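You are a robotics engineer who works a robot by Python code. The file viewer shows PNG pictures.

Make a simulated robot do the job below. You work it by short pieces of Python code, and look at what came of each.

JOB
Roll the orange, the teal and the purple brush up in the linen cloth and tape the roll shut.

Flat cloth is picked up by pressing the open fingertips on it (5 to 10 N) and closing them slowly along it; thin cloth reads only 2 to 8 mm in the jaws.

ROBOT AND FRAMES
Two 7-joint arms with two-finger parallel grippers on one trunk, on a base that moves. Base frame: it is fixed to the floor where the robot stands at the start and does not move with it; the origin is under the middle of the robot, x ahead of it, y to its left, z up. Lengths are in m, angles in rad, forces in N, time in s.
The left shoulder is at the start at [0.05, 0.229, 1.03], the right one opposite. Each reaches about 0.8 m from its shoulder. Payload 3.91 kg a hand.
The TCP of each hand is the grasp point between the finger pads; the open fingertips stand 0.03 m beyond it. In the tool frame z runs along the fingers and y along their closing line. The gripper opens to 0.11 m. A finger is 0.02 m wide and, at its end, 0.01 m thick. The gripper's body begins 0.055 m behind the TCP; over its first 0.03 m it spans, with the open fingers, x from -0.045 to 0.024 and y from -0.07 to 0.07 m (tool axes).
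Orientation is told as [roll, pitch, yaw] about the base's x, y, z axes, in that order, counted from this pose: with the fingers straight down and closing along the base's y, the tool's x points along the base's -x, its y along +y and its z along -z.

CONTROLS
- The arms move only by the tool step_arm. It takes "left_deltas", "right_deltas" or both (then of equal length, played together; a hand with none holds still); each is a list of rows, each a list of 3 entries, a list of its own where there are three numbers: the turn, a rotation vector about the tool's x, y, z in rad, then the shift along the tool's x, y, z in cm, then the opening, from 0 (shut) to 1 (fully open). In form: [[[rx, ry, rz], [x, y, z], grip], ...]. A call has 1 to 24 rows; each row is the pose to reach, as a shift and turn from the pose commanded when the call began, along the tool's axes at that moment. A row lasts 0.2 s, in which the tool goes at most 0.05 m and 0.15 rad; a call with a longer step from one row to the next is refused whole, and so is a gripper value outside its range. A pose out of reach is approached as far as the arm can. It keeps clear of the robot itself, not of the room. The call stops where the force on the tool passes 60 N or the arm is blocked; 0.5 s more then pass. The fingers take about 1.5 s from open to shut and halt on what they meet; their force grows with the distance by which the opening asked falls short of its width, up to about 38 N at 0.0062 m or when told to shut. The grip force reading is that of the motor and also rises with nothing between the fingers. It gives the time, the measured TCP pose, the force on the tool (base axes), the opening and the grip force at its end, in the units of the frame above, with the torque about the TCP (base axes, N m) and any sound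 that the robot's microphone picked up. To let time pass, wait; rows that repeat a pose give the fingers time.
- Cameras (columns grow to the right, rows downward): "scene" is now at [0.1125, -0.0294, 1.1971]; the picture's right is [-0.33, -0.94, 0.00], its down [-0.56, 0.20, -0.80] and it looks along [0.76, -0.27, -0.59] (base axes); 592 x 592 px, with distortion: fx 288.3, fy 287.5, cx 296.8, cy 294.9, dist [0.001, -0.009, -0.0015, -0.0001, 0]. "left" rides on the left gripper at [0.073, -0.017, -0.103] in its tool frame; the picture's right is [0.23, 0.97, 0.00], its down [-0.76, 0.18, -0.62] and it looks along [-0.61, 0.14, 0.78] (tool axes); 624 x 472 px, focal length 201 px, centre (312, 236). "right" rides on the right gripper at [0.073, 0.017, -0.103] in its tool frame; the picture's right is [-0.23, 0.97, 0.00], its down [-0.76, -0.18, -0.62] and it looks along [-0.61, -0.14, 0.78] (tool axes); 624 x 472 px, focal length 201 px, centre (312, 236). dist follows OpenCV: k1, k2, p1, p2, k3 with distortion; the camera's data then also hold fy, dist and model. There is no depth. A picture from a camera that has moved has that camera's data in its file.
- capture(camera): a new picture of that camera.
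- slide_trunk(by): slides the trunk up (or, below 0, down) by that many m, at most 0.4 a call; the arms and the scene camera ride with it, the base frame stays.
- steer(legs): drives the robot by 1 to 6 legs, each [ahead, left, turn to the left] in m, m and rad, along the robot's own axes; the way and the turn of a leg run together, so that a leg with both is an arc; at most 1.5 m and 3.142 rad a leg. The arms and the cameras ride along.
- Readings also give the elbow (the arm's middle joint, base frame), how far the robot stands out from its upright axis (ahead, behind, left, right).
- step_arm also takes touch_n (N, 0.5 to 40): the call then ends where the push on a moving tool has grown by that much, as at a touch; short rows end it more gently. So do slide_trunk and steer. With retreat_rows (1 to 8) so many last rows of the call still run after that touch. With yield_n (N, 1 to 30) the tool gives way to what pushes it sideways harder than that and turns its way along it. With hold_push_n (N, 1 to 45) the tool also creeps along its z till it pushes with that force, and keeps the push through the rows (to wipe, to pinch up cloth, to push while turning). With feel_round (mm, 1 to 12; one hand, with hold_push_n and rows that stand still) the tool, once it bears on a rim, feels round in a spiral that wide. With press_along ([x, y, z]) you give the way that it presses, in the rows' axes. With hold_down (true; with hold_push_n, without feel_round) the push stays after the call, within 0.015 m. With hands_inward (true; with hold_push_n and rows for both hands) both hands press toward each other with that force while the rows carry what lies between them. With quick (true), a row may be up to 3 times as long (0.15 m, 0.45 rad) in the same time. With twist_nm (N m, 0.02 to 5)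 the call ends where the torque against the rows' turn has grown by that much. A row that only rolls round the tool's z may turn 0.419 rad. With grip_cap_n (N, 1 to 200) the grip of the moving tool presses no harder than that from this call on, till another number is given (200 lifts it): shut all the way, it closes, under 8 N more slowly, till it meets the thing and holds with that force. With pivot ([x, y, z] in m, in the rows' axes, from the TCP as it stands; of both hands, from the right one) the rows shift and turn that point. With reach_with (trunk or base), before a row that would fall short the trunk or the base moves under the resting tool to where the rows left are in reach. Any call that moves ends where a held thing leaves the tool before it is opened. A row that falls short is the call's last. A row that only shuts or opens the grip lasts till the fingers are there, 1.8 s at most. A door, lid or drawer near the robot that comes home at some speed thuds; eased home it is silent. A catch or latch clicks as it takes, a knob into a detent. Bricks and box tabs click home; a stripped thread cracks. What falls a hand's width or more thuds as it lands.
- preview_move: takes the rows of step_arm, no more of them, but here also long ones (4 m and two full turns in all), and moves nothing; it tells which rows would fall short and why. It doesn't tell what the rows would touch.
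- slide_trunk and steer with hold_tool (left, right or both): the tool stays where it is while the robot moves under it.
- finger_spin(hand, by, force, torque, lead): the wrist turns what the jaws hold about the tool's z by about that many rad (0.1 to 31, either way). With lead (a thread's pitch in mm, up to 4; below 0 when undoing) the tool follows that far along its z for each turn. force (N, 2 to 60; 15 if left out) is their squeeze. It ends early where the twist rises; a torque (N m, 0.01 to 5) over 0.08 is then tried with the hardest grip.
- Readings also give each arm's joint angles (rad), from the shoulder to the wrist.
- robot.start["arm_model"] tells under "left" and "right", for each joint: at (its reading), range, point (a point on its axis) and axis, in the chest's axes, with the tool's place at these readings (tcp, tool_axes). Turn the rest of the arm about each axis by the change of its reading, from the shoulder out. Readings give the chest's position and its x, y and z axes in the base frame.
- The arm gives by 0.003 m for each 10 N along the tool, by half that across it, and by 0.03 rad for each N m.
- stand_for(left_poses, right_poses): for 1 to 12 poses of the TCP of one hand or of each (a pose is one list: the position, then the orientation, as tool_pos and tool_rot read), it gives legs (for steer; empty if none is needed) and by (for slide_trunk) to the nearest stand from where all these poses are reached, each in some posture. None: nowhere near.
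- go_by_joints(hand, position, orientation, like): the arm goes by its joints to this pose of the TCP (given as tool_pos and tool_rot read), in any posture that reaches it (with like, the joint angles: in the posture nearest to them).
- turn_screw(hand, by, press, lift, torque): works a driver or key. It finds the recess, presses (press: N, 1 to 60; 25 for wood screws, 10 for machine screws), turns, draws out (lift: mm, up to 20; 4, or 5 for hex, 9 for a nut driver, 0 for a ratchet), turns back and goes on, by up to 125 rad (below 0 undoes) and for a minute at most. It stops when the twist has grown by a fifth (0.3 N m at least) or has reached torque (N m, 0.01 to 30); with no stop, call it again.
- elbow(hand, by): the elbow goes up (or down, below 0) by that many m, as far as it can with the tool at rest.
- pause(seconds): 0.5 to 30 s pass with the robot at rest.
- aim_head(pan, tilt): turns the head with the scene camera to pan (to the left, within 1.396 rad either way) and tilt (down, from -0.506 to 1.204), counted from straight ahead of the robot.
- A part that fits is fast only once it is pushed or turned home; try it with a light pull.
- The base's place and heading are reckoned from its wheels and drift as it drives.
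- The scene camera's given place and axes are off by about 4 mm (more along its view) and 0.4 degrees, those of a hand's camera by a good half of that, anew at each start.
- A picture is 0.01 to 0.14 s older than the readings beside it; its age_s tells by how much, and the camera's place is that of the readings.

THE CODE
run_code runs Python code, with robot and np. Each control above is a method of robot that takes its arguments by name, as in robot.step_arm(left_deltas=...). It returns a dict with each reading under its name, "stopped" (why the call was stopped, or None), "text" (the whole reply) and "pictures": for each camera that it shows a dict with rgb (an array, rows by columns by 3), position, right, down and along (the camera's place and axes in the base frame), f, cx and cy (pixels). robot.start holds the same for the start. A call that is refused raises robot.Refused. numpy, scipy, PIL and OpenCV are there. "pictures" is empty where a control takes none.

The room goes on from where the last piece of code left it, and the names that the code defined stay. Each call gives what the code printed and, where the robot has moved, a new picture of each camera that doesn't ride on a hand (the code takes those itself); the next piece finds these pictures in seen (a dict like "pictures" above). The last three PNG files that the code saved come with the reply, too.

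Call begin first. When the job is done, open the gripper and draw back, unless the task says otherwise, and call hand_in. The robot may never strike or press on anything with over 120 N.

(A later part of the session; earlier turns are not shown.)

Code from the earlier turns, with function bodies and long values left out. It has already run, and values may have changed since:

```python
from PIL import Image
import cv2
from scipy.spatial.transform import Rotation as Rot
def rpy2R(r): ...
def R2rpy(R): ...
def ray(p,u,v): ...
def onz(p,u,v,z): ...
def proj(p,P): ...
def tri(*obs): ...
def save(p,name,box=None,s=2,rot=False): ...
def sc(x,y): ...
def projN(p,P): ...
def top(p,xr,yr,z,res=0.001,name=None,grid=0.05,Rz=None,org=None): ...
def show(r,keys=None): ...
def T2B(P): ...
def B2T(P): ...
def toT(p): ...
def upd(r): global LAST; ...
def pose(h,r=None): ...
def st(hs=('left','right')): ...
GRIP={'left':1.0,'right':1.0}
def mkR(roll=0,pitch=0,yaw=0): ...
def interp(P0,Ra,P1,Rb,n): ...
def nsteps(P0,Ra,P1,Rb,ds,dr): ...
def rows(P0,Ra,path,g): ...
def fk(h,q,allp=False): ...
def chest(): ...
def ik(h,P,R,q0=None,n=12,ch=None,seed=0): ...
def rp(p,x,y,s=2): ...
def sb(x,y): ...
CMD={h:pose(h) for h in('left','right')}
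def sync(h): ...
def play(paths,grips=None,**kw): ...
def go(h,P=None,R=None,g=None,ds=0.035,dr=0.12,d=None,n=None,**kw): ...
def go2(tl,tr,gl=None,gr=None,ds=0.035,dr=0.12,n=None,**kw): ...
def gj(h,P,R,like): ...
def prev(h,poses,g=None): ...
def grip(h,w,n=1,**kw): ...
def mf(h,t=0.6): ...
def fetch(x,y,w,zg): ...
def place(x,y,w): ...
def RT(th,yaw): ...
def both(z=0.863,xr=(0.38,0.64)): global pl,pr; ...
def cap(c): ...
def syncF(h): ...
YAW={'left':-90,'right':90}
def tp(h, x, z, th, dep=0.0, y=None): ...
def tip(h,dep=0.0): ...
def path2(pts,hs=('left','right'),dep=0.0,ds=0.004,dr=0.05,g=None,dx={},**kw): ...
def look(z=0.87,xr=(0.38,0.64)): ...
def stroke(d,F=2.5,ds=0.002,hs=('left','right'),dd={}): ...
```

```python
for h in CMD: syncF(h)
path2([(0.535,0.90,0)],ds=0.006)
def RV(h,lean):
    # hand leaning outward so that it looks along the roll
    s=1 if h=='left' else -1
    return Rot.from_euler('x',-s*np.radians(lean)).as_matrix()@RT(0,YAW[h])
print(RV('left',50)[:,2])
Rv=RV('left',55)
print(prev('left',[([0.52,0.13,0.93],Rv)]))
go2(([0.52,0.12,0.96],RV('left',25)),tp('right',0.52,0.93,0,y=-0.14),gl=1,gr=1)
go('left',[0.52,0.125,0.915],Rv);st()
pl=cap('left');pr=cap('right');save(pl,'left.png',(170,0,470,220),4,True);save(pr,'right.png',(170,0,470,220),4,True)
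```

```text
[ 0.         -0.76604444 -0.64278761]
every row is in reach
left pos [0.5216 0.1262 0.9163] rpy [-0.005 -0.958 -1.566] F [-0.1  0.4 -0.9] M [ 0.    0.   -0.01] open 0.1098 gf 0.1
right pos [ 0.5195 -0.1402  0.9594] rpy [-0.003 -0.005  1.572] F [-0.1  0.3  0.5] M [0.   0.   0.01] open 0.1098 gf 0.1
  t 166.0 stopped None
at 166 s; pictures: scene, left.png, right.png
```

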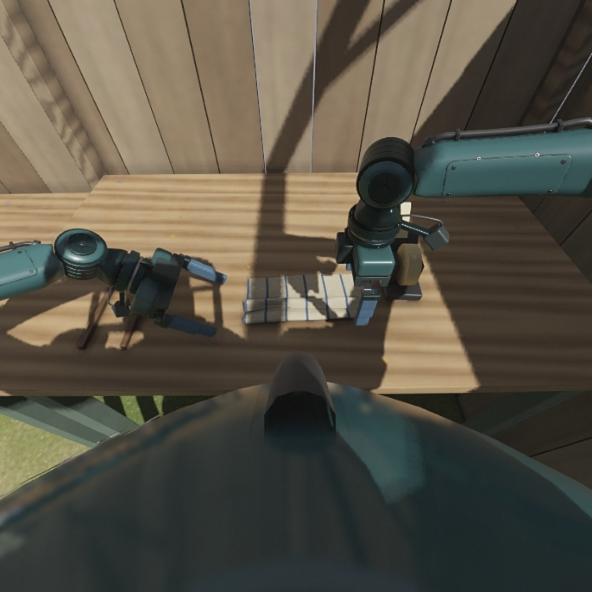

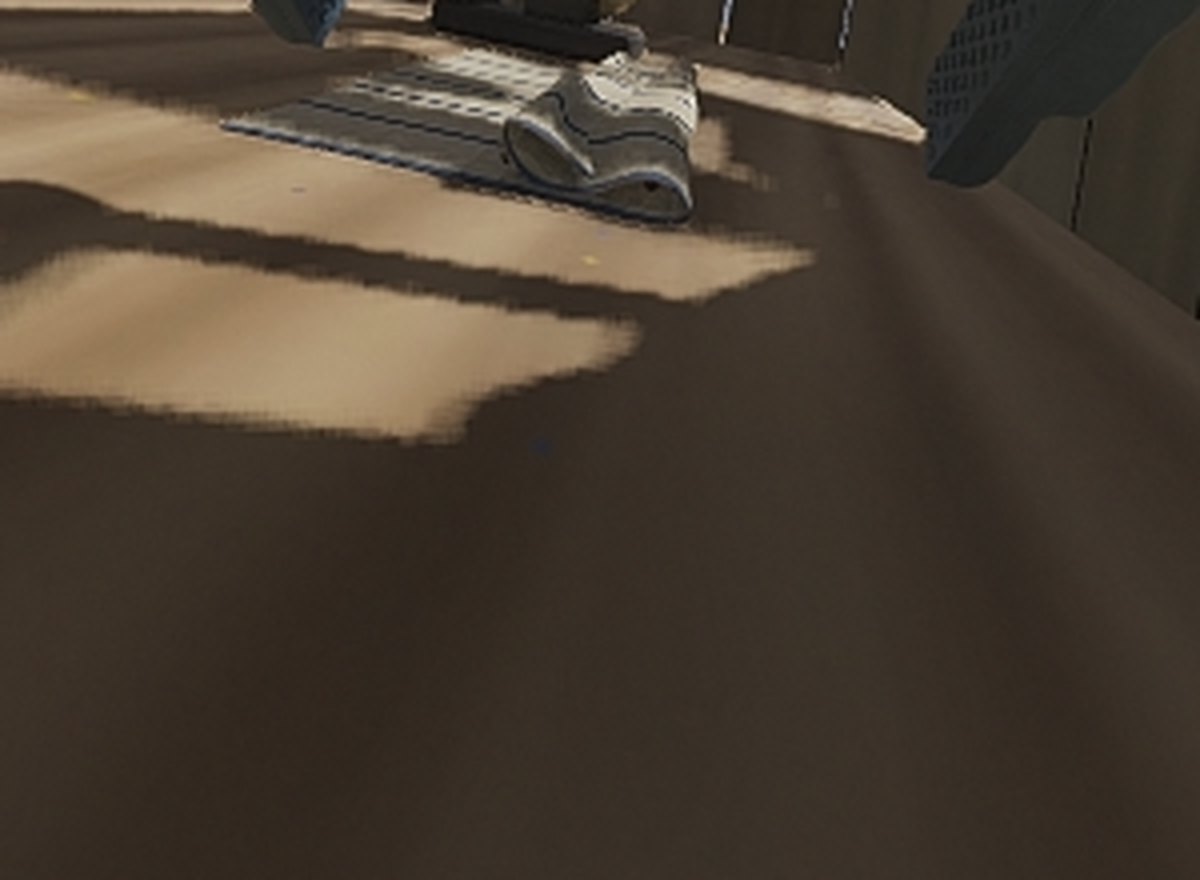

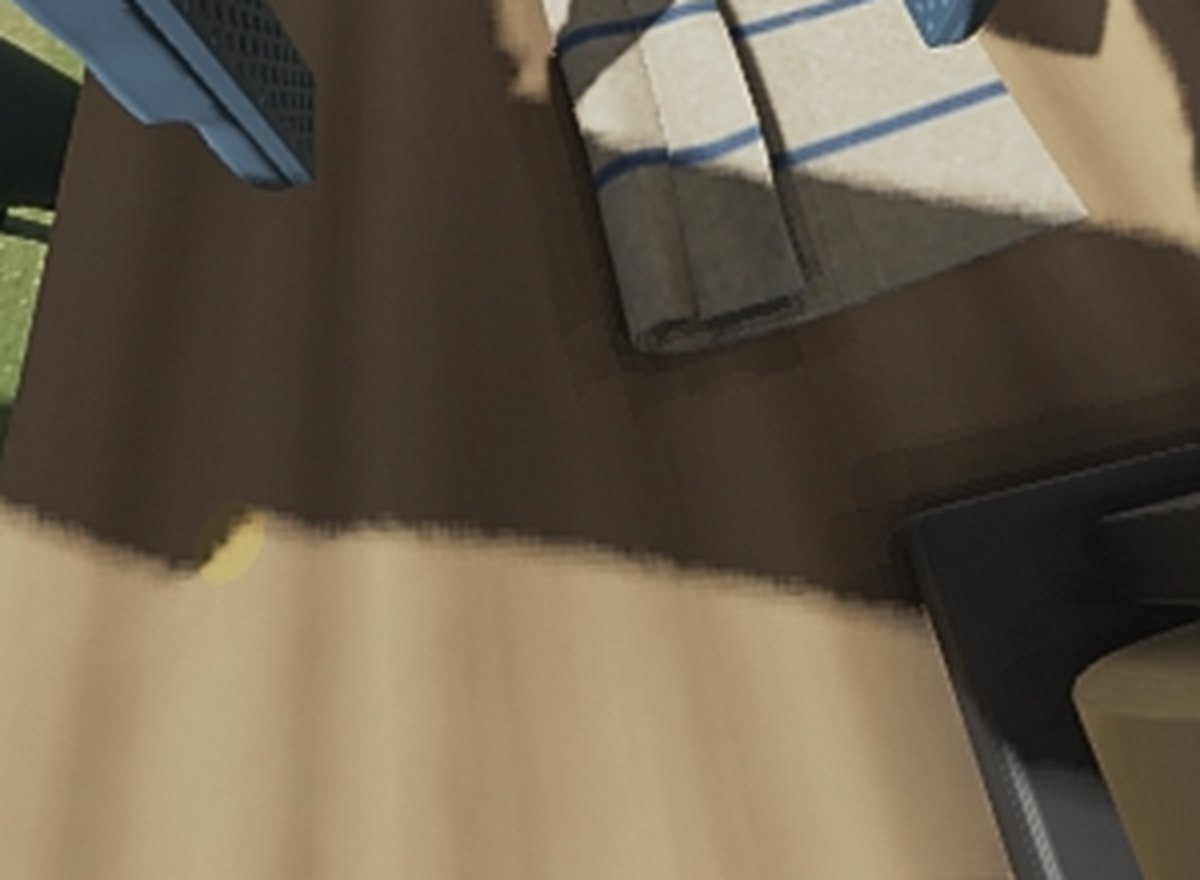

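```python
go('left',[0.53,0.075,0.925],RV('left',60),g=1)
go('right',[0.46,-0.17,0.97],RV('right',20))
print(prev('right',[([0.46,-0.185,0.93],RV('right',58))]))
go('right',[0.46,-0.185,0.93],RV('right',58));st()
def persp(p,target,name=None,w=0.14,px=900,asp=0.6):
    # upright virtual view from the camera toward target, w metres wide there
    o=p['position'];a=np.array(target,float)-o;D=np.linalg.norm(a);a/=D
    r=np.cross(a,[0,0,1.]);r/=np.linalg.norm(r);d=np.cross(a,r)
    U,V=np.meshgrid(np.linspace(-w/2,w/2,px),np.linspace(-w/2*asp,w/2*asp,int(px*asp)))
    P=np.array(target)+U[...,None]*r+V[...,None]*d
    u,v=projN(p,P);im=cv2.remap(p['rgb'],u.astype(np.float32),v.astype(np.float32),cv2.INTER_CUBIC)
    im=(255*(np.clip(im/ max(120,np.percentile(im,99.5)),0,1))**0.75).astype(np.uint8)
    if name: Image.fromarray(im).save(name)
    return im
pl=cap('left');pr=cap('right')
persp(pl,[0.54,0.06,0.87],'left.png');persp(pr,[0.54,-0.17,0.87],'right.png');
```

```text
every row is in reach
left pos [0.5311 0.0765 0.9262] rpy [-0.008 -1.042 -1.567] F [ 0.3  0.3 -0.3] M [-0.01 -0.01  0.01] open 0.1098 gf 0.1
right pos [ 0.4593 -0.1849  0.9294] rpy [-0.003 -1.015  1.571] F [ 0.4 -0.1 -0.4] M [0.02 0.02 0.  ] open 0.1098 gf 0.0
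  t 169.6 stopped None
at 170 s; pictures: scene, left.png, right.png
```

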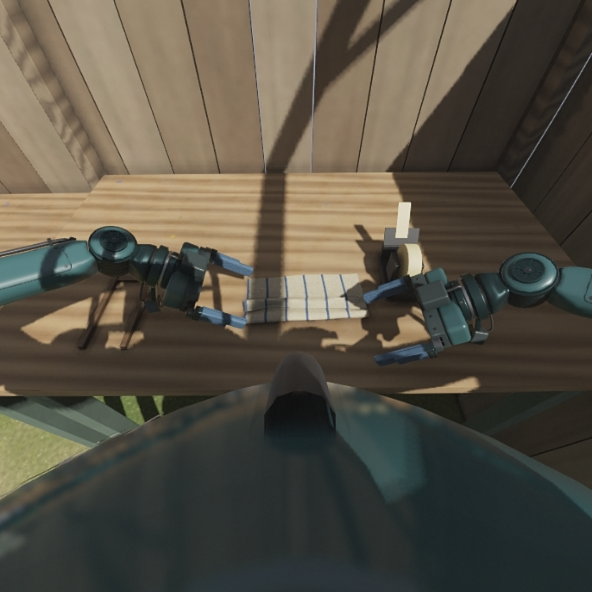

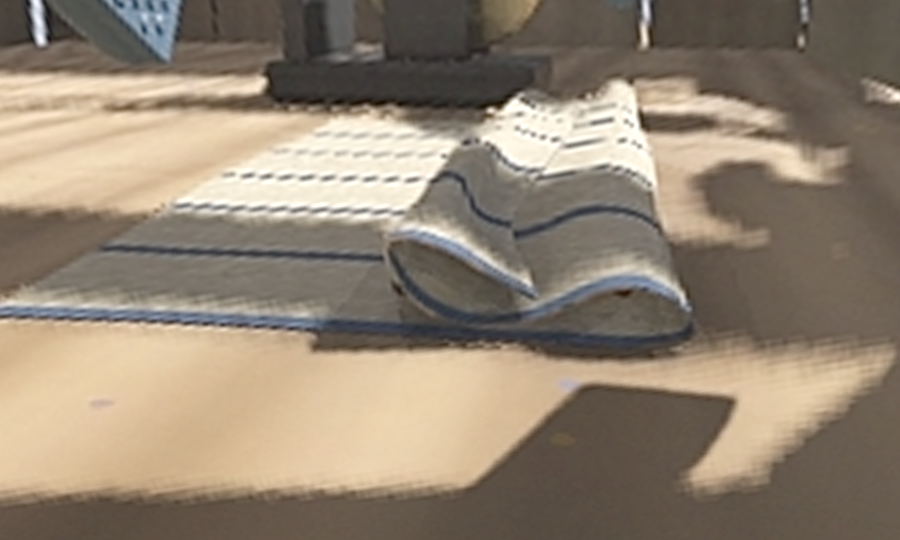

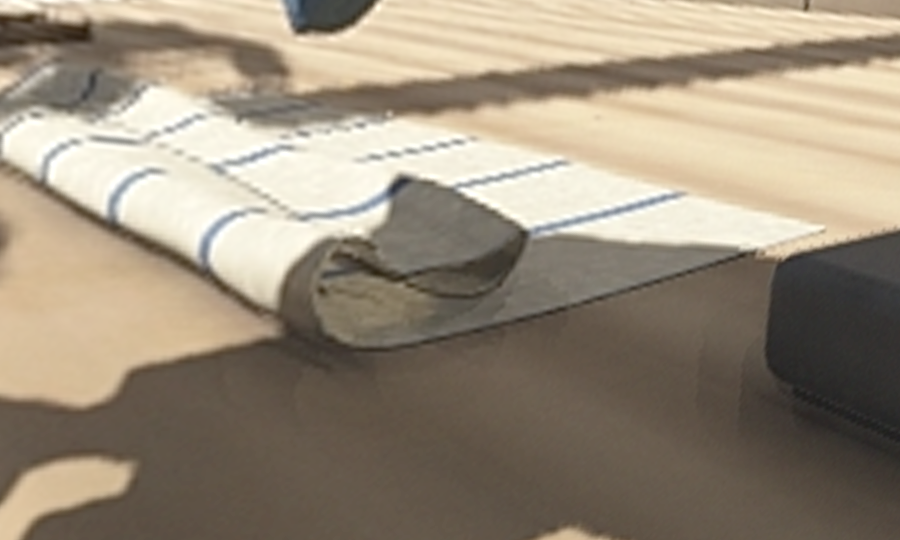

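```python
go2(([0.52,0.06,0.97],RV('left',25)),([0.46,-0.16,0.98],RV('right',20)))
go2(tp('left',0.535,0.915,0),tp('right',0.535,0.915,0),gl=0.8,gr=0.8)
look(z=0.871,xr=(0.46,0.66))
print('purple end',)
```

```text
tips [0.5351 0.0084 0.9163] [ 0.5329 -0.1201  0.9138] open 0.0932 0.0881 F [ 0.1  0.3 -0.8] [-0.   0.7  0. ]
purple end
at 174 s; pictures: scene, a.png, left.png, right.png
```

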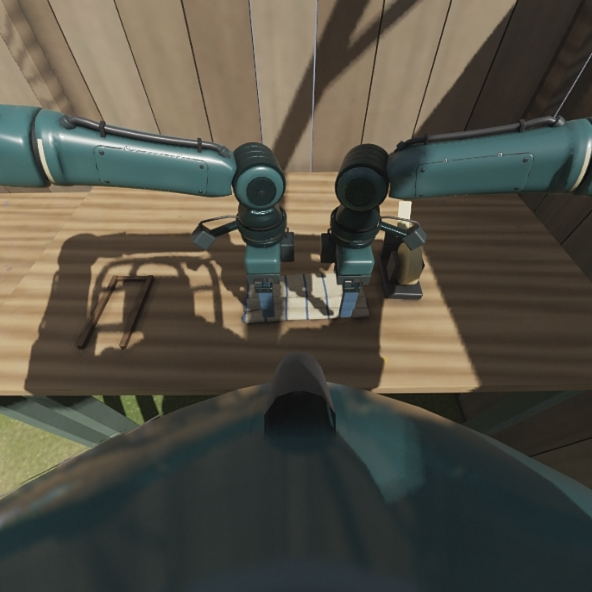

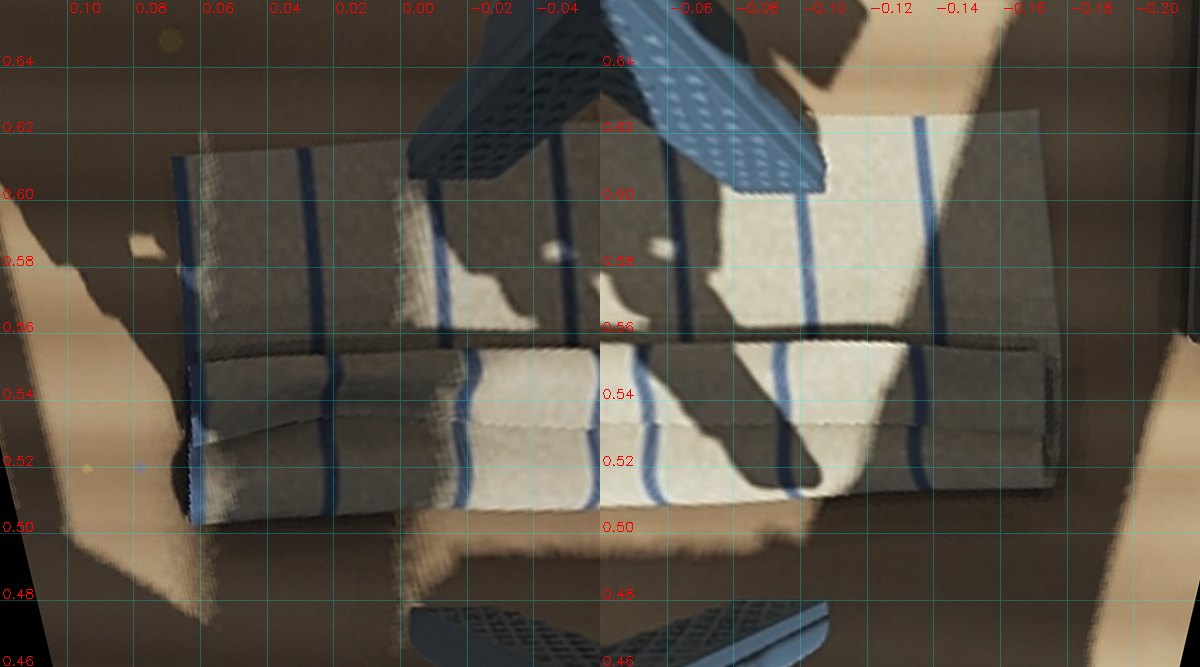

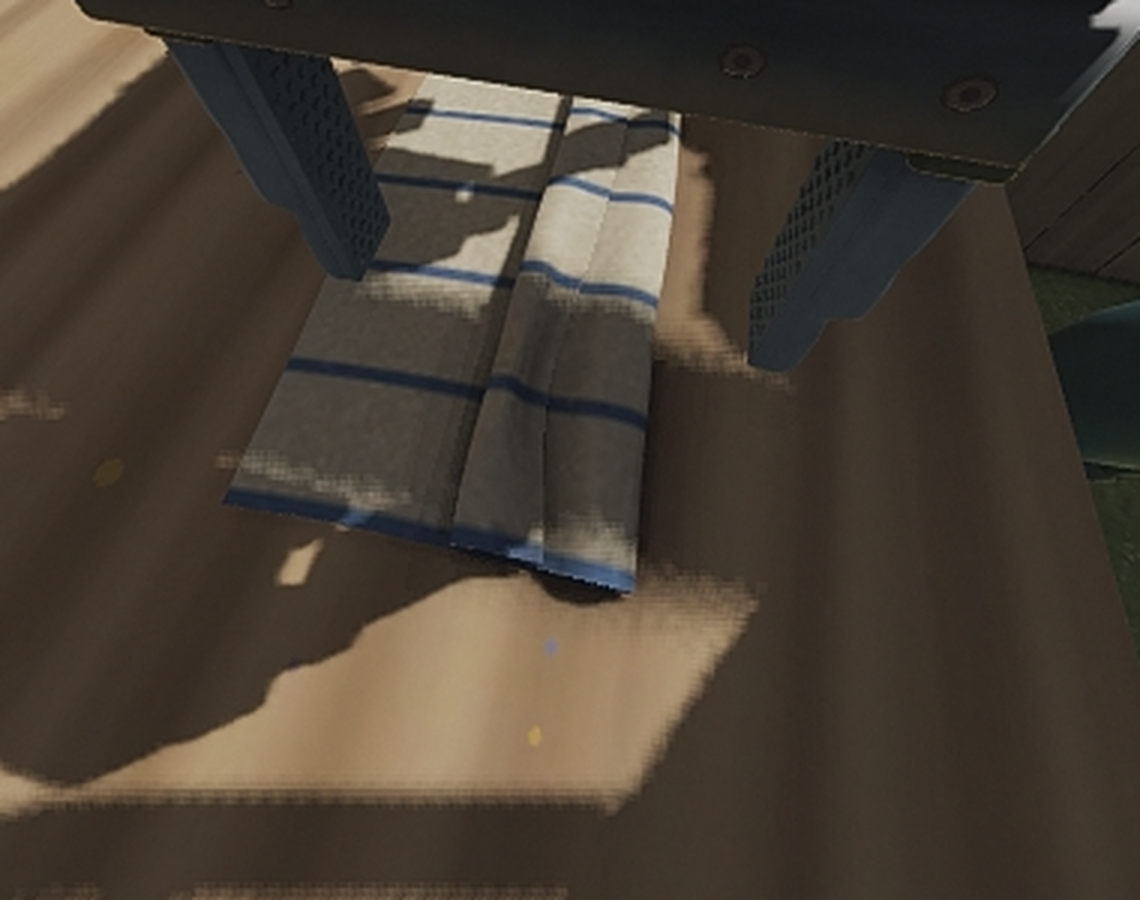

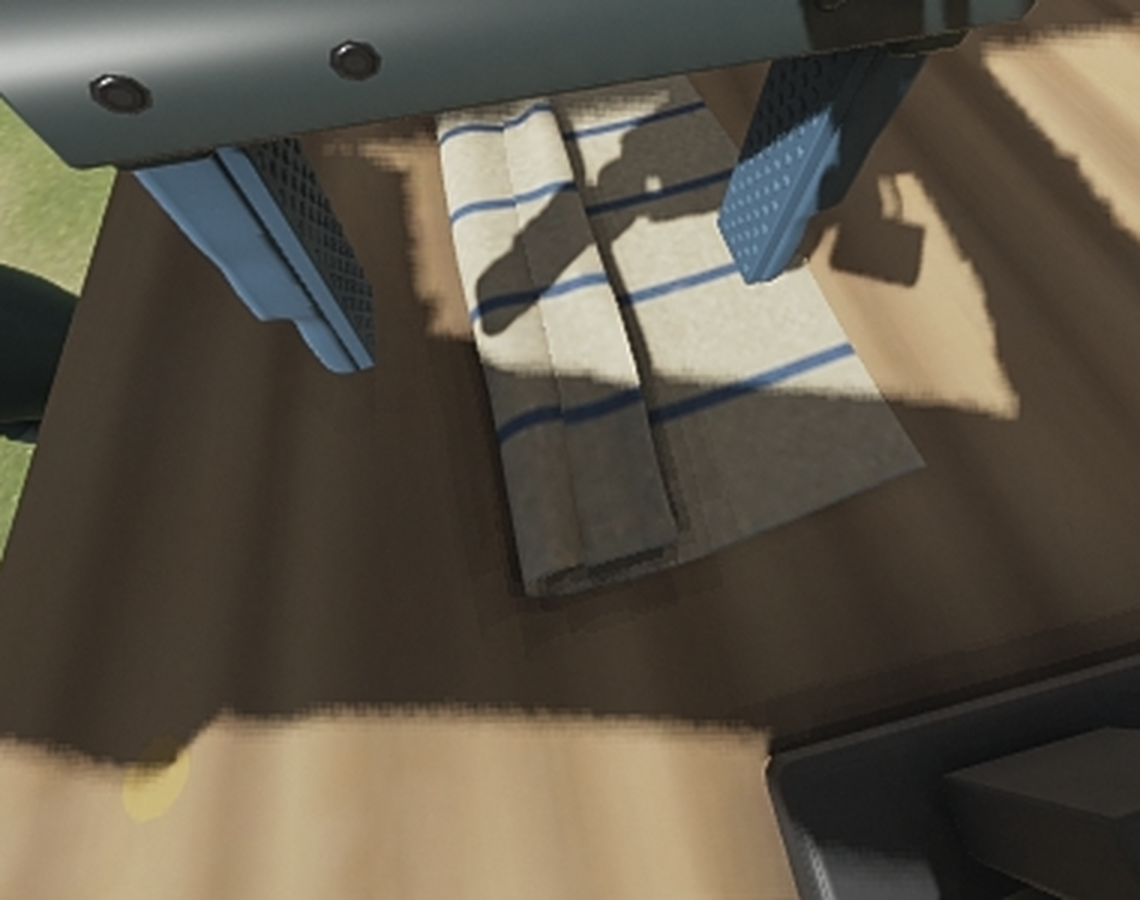

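```python
go2(tp('left',0.509,0.89,0),tp('right',0.514,0.89,0),gl=0,gr=0,n=8,grip_cap_n=12)
path2([(0.509,0.8735,0)],dx={'right':0.005},ds=0.005)
r=play({h:[CMD[h]]*8 for h in CMD},hold_push_n=1.5)
for h in CMD: syncF(h)
print(tip('left'),tip('right'));st()
stroke(0.02,F=1.5,dd={'right':-0.003})
look(z=0.871,xr=(0.46,0.66))
```

```text
[0.5082 0.0099 0.8706] [ 0.5144 -0.1203  0.8704]
left pos [0.5082 0.01   0.9006] rpy [ 0.002 -0.003 -1.572] F [ 0.4 -0.8  3.2] M [-0.05 -0.01 -0.04] open 0.0016 gf 9.9
right pos [ 0.5143 -0.1205  0.9004] rpy [-0.004 -0.007  1.572] F [-0.3 -0.1  2.5] M [-0.    0.02 -0.01] open 0.0 gf 12.1
  t 179.2 stopped None
tips [0.5277 0.0105 0.8716] [ 0.5319 -0.12    0.8715] open 0.0016 0.0 F [ 0.3 -1.2  0.7] [0.  0.8 0.9]
at 182 s; pictures: scene, a.png, left.png, right.png
```

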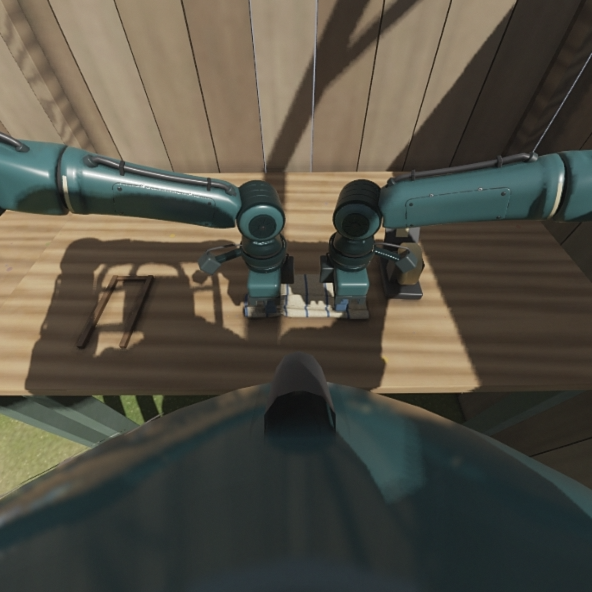

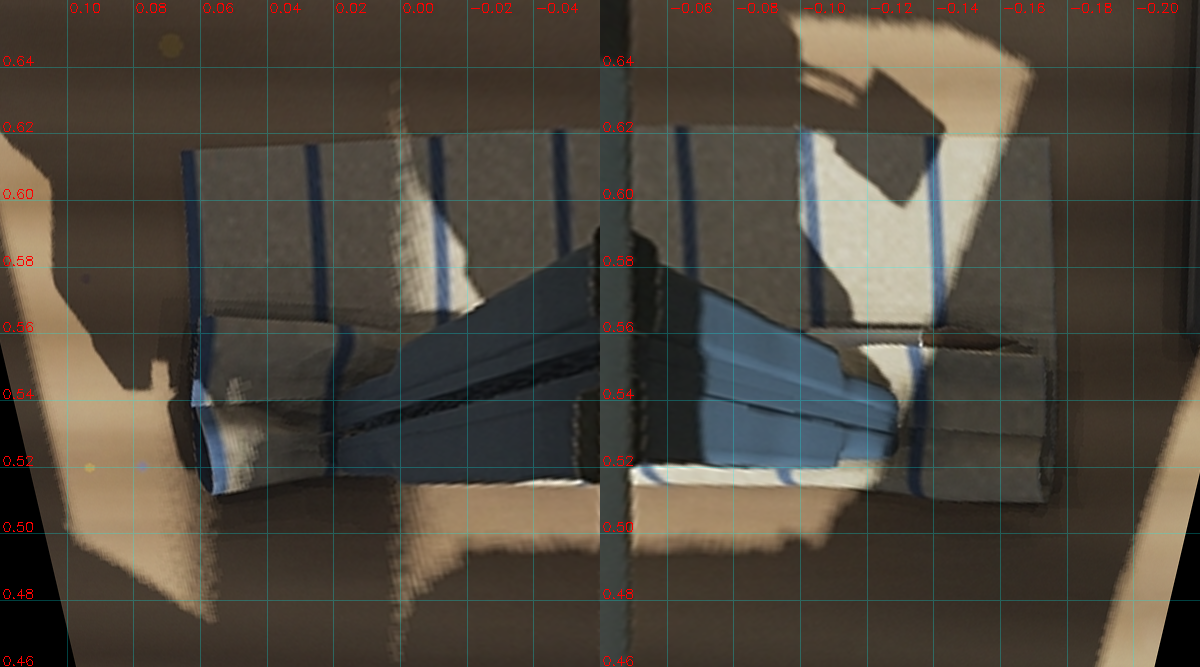

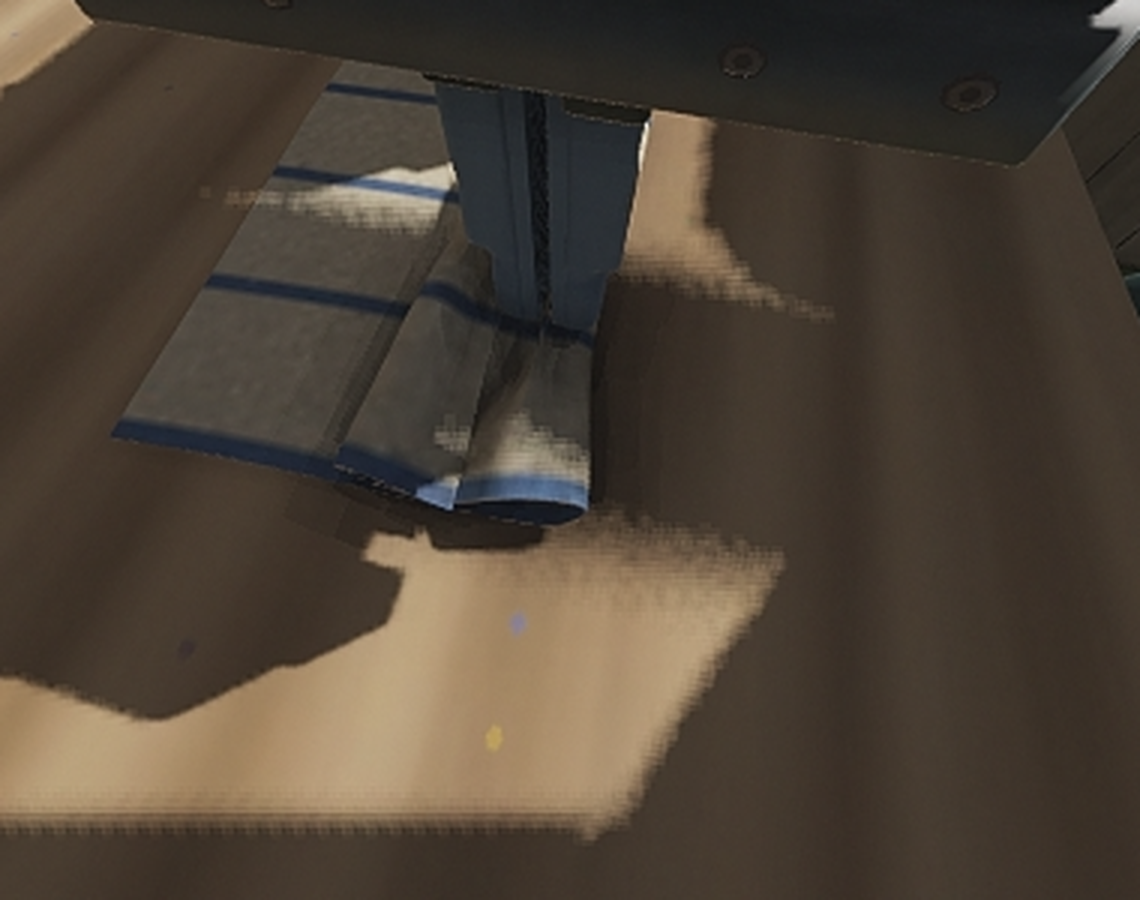

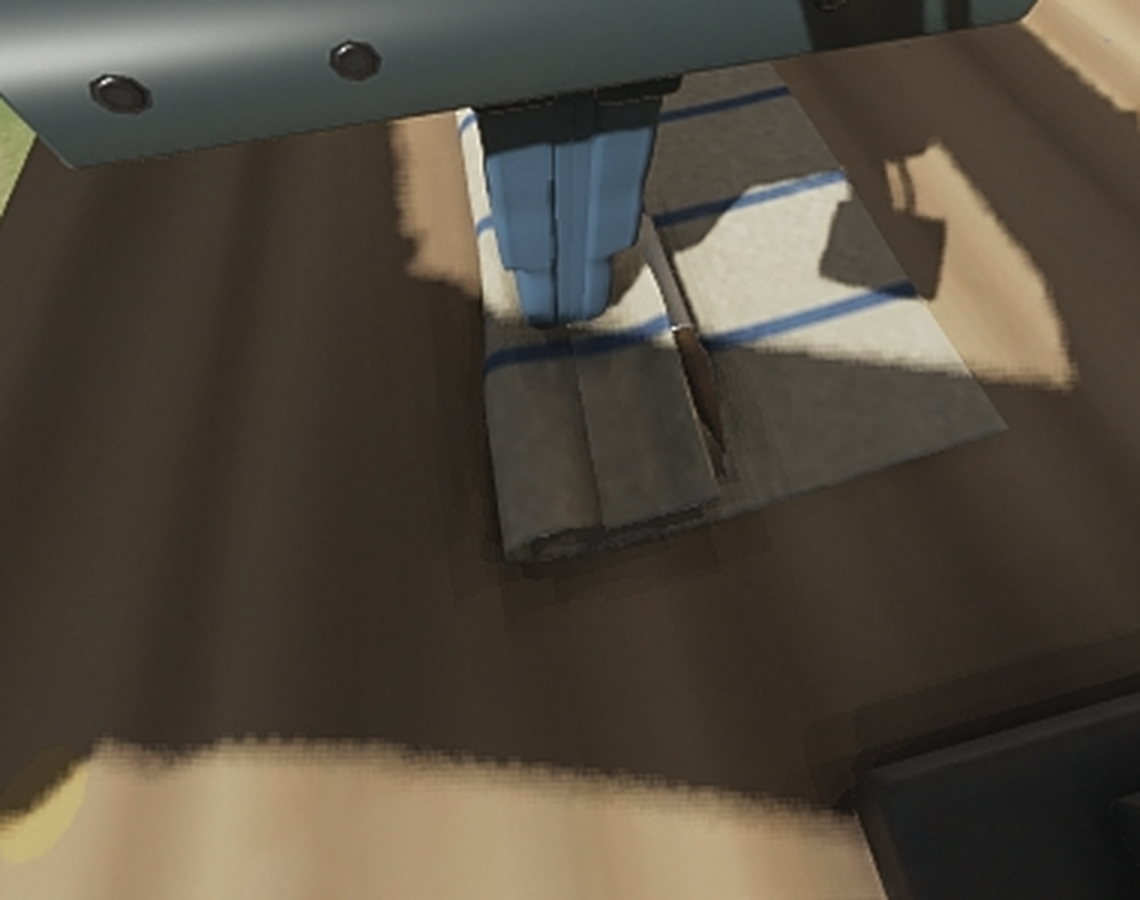

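```python
for h in CMD: syncF(h)
go2((CMD['left'][0]+[0,0,0.003],None),(CMD['right'][0]+[0,0,0.003],None),n=2)
play({h:[CMD[h]]*3 for h in CMD},{h:0.01/0.11 for h in CMD},grip_cap_n=20)
path2([(0.53,0.905,0)],ds=0.008)
path2([(0.535,0.915,0)],g=0.7,ds=0.003)
look(z=0.871,xr=(0.46,0.66))
```

```text
tips [0.5361 0.01   0.9146] [ 0.5355 -0.1205  0.915 ] open 0.077 0.0762 F [-0.6 -0.3  0.2] [ 0.1  0.4 -0.1]
at 186 s; pictures: scene, a.png, left.png, right.png
```

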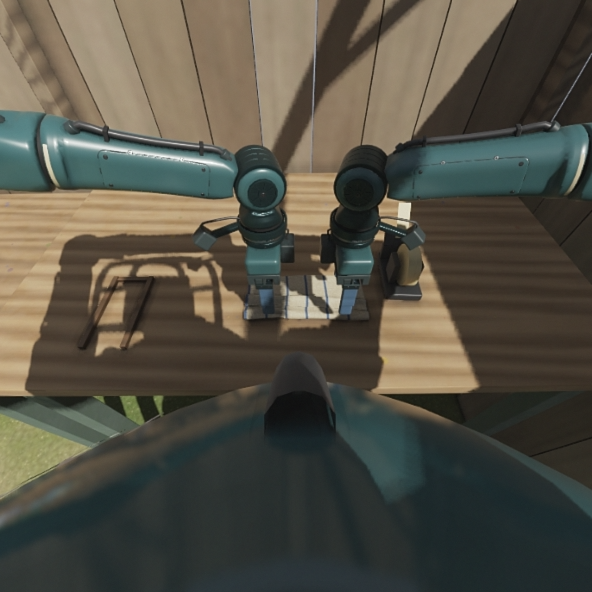

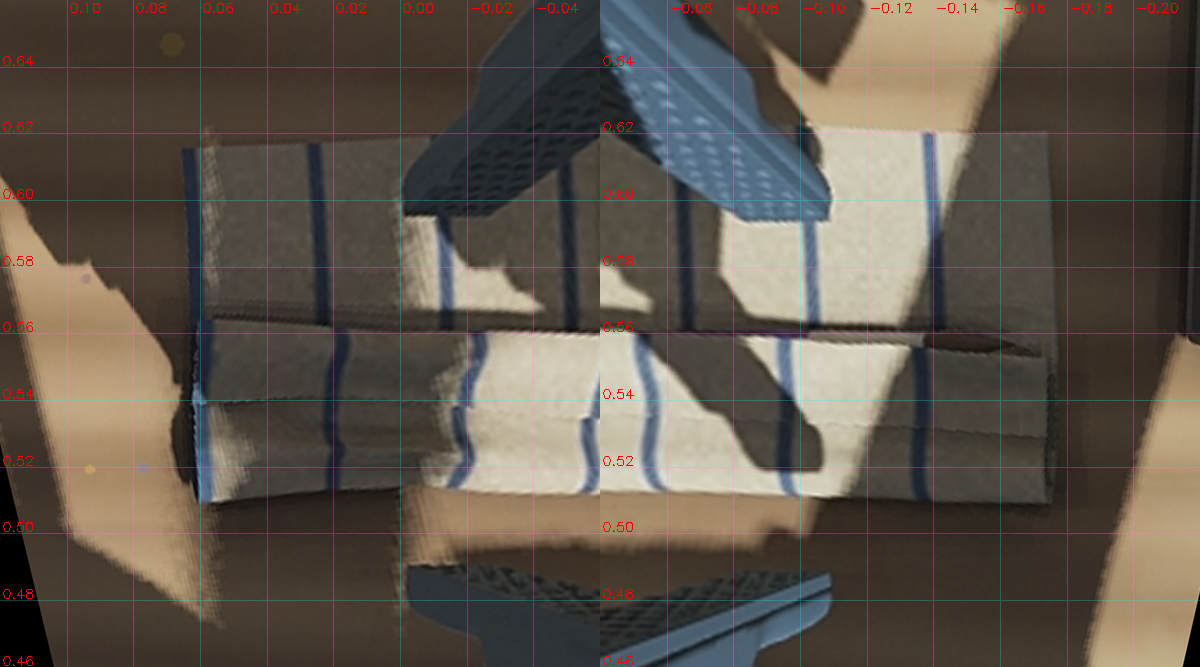

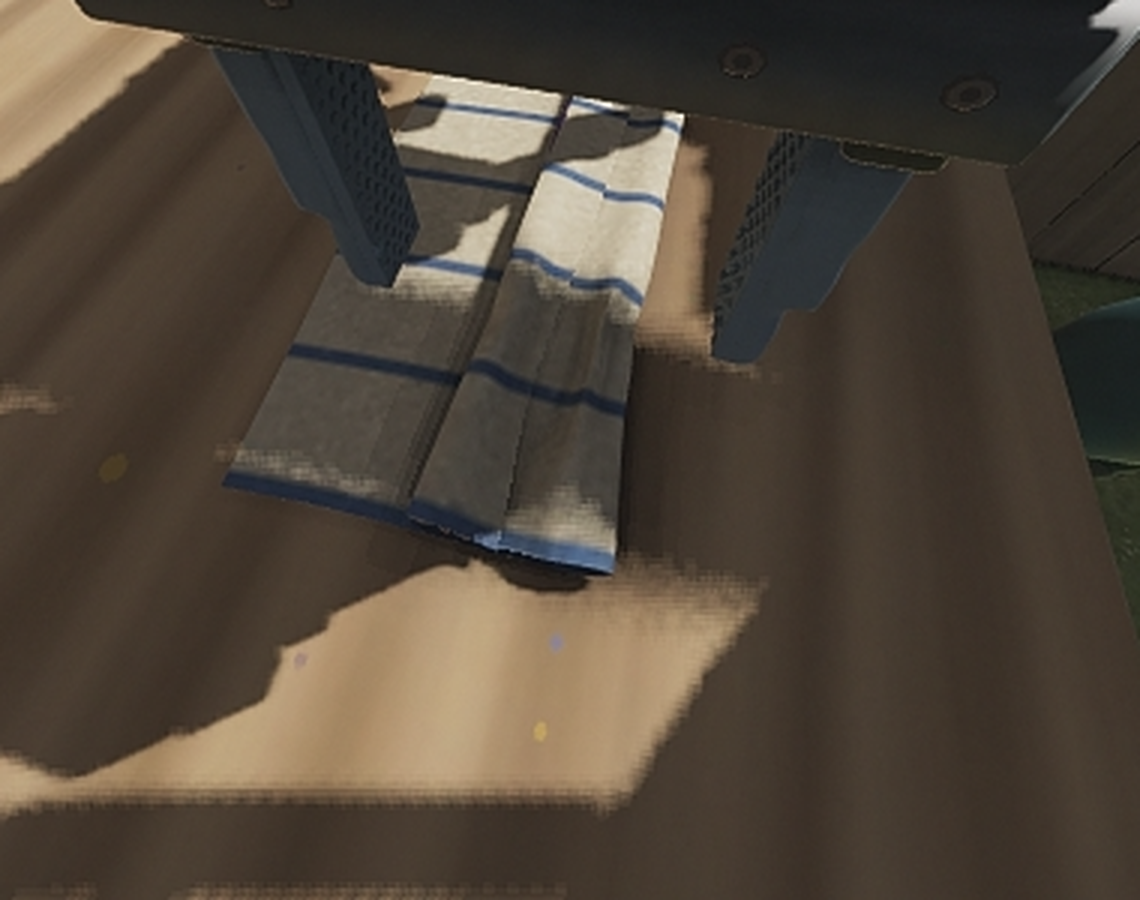

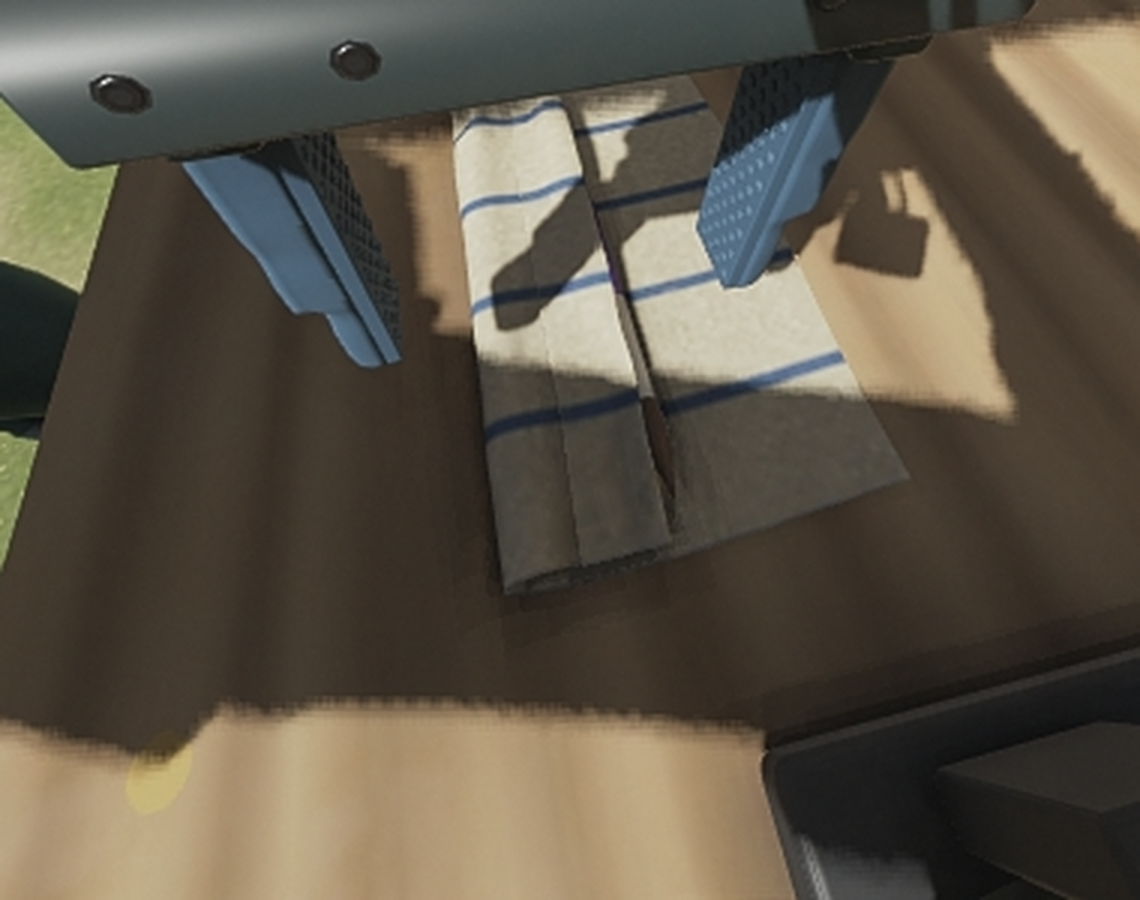

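```python
def grip2(w,n=1,hs=('left','right'),hold=2,**kw):
    g=w/0.11
    return play({h:[CMD[h]]*(n+hold) for h in hs},{h:[GRIP[h]+(g-GRIP[h])*min(1,(k+1)/n) for k in range(n+hold)] for h in hs},**kw)
grip2(0.036,hold=0)
path2([(0.549,0.89,0)],dx={'right':-0.003},ds=0.01)
path2([(0.549,0.874,0)],dx={'right':-0.003},ds=0.004);print(tip('left'),tip('right'))
grip2(0.0,n=8,grip_cap_n=15)
look(z=0.871,xr=(0.46,0.66))
```

```text
[0.5504 0.0107 0.8731] [ 0.544  -0.1201  0.8739]
tips [0.5502 0.0103 0.8732] [ 0.5439 -0.12    0.8739] open 0.0016 0.0017 F [0.1 0.4 0.8] [0.1 0.3 0.1]
at 194 s; pictures: scene, a.png, left.png, right.png
```

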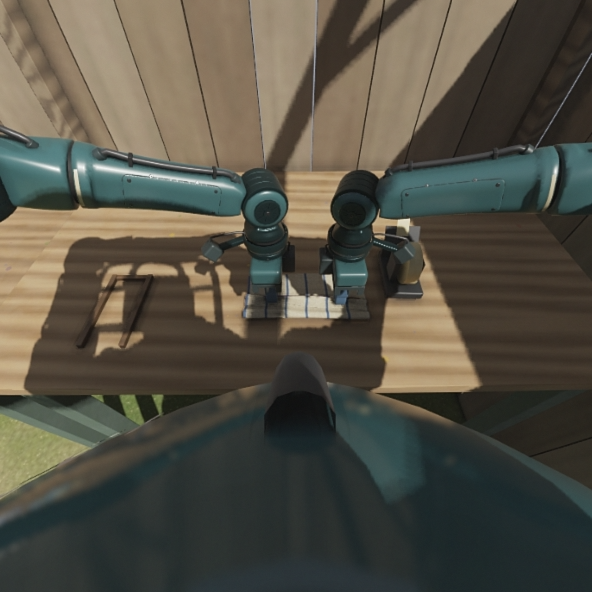

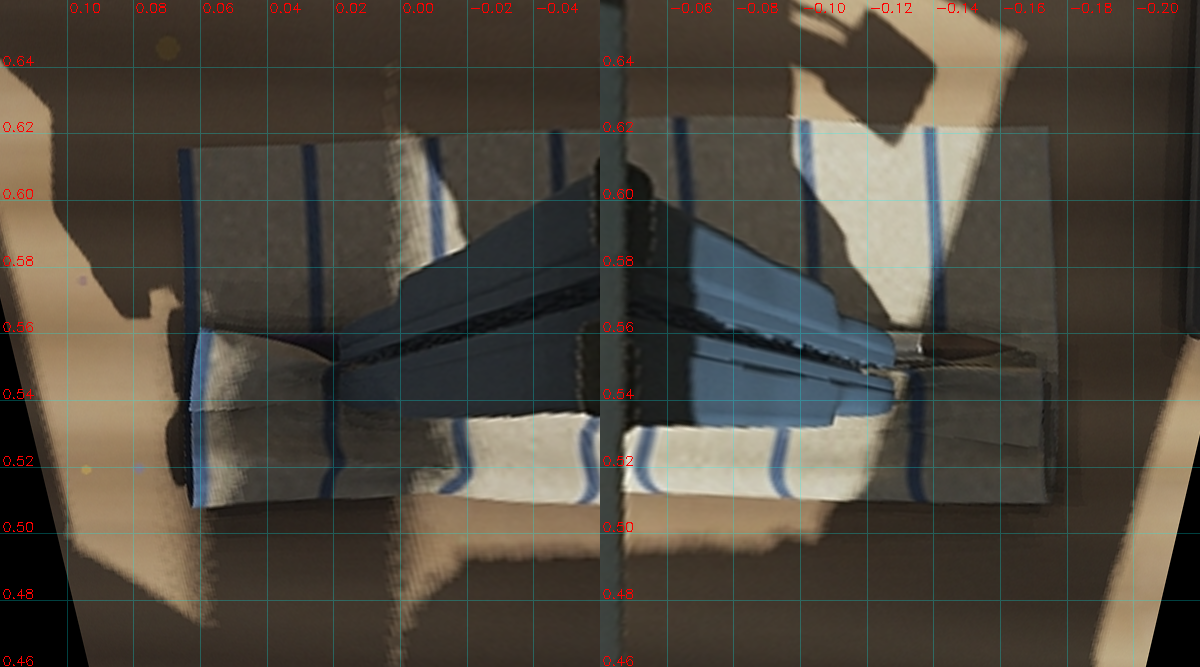

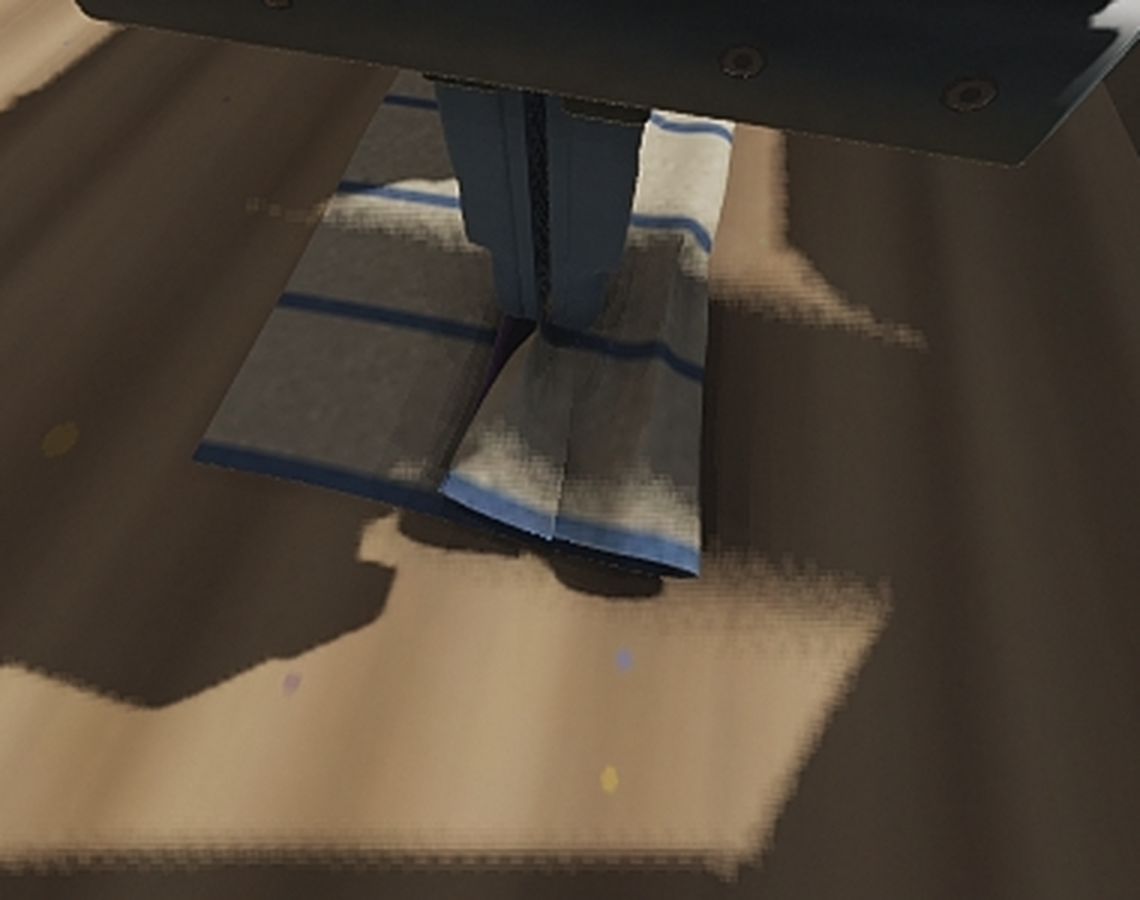

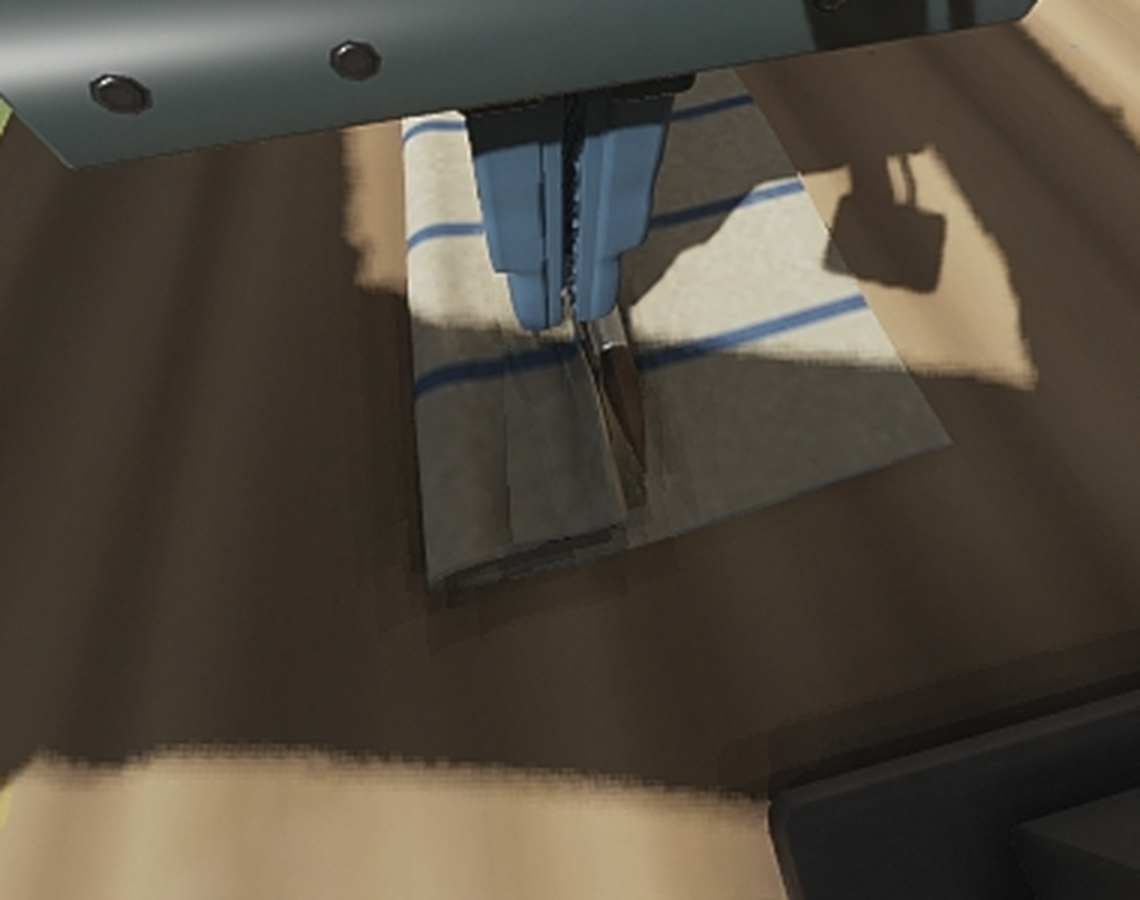

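```python
path2([(0.544,0.888,0),(0.532,0.901,0),(0.515,0.907,0),(0.495,0.902,0),(0.478,0.89,0)],dx={'right':-0.002},ds=0.004)
look(z=0.867,xr=(0.42,0.64))
```

```text
tips [0.4799 0.0091 0.891 ] [ 0.4746 -0.1197  0.8887] open 0.0016 0.0017 F [-0.7 -0.1  0.5] [-0.   0.2 -0.2]
at 200 s; pictures: scene, a.png, left.png, right.png
```

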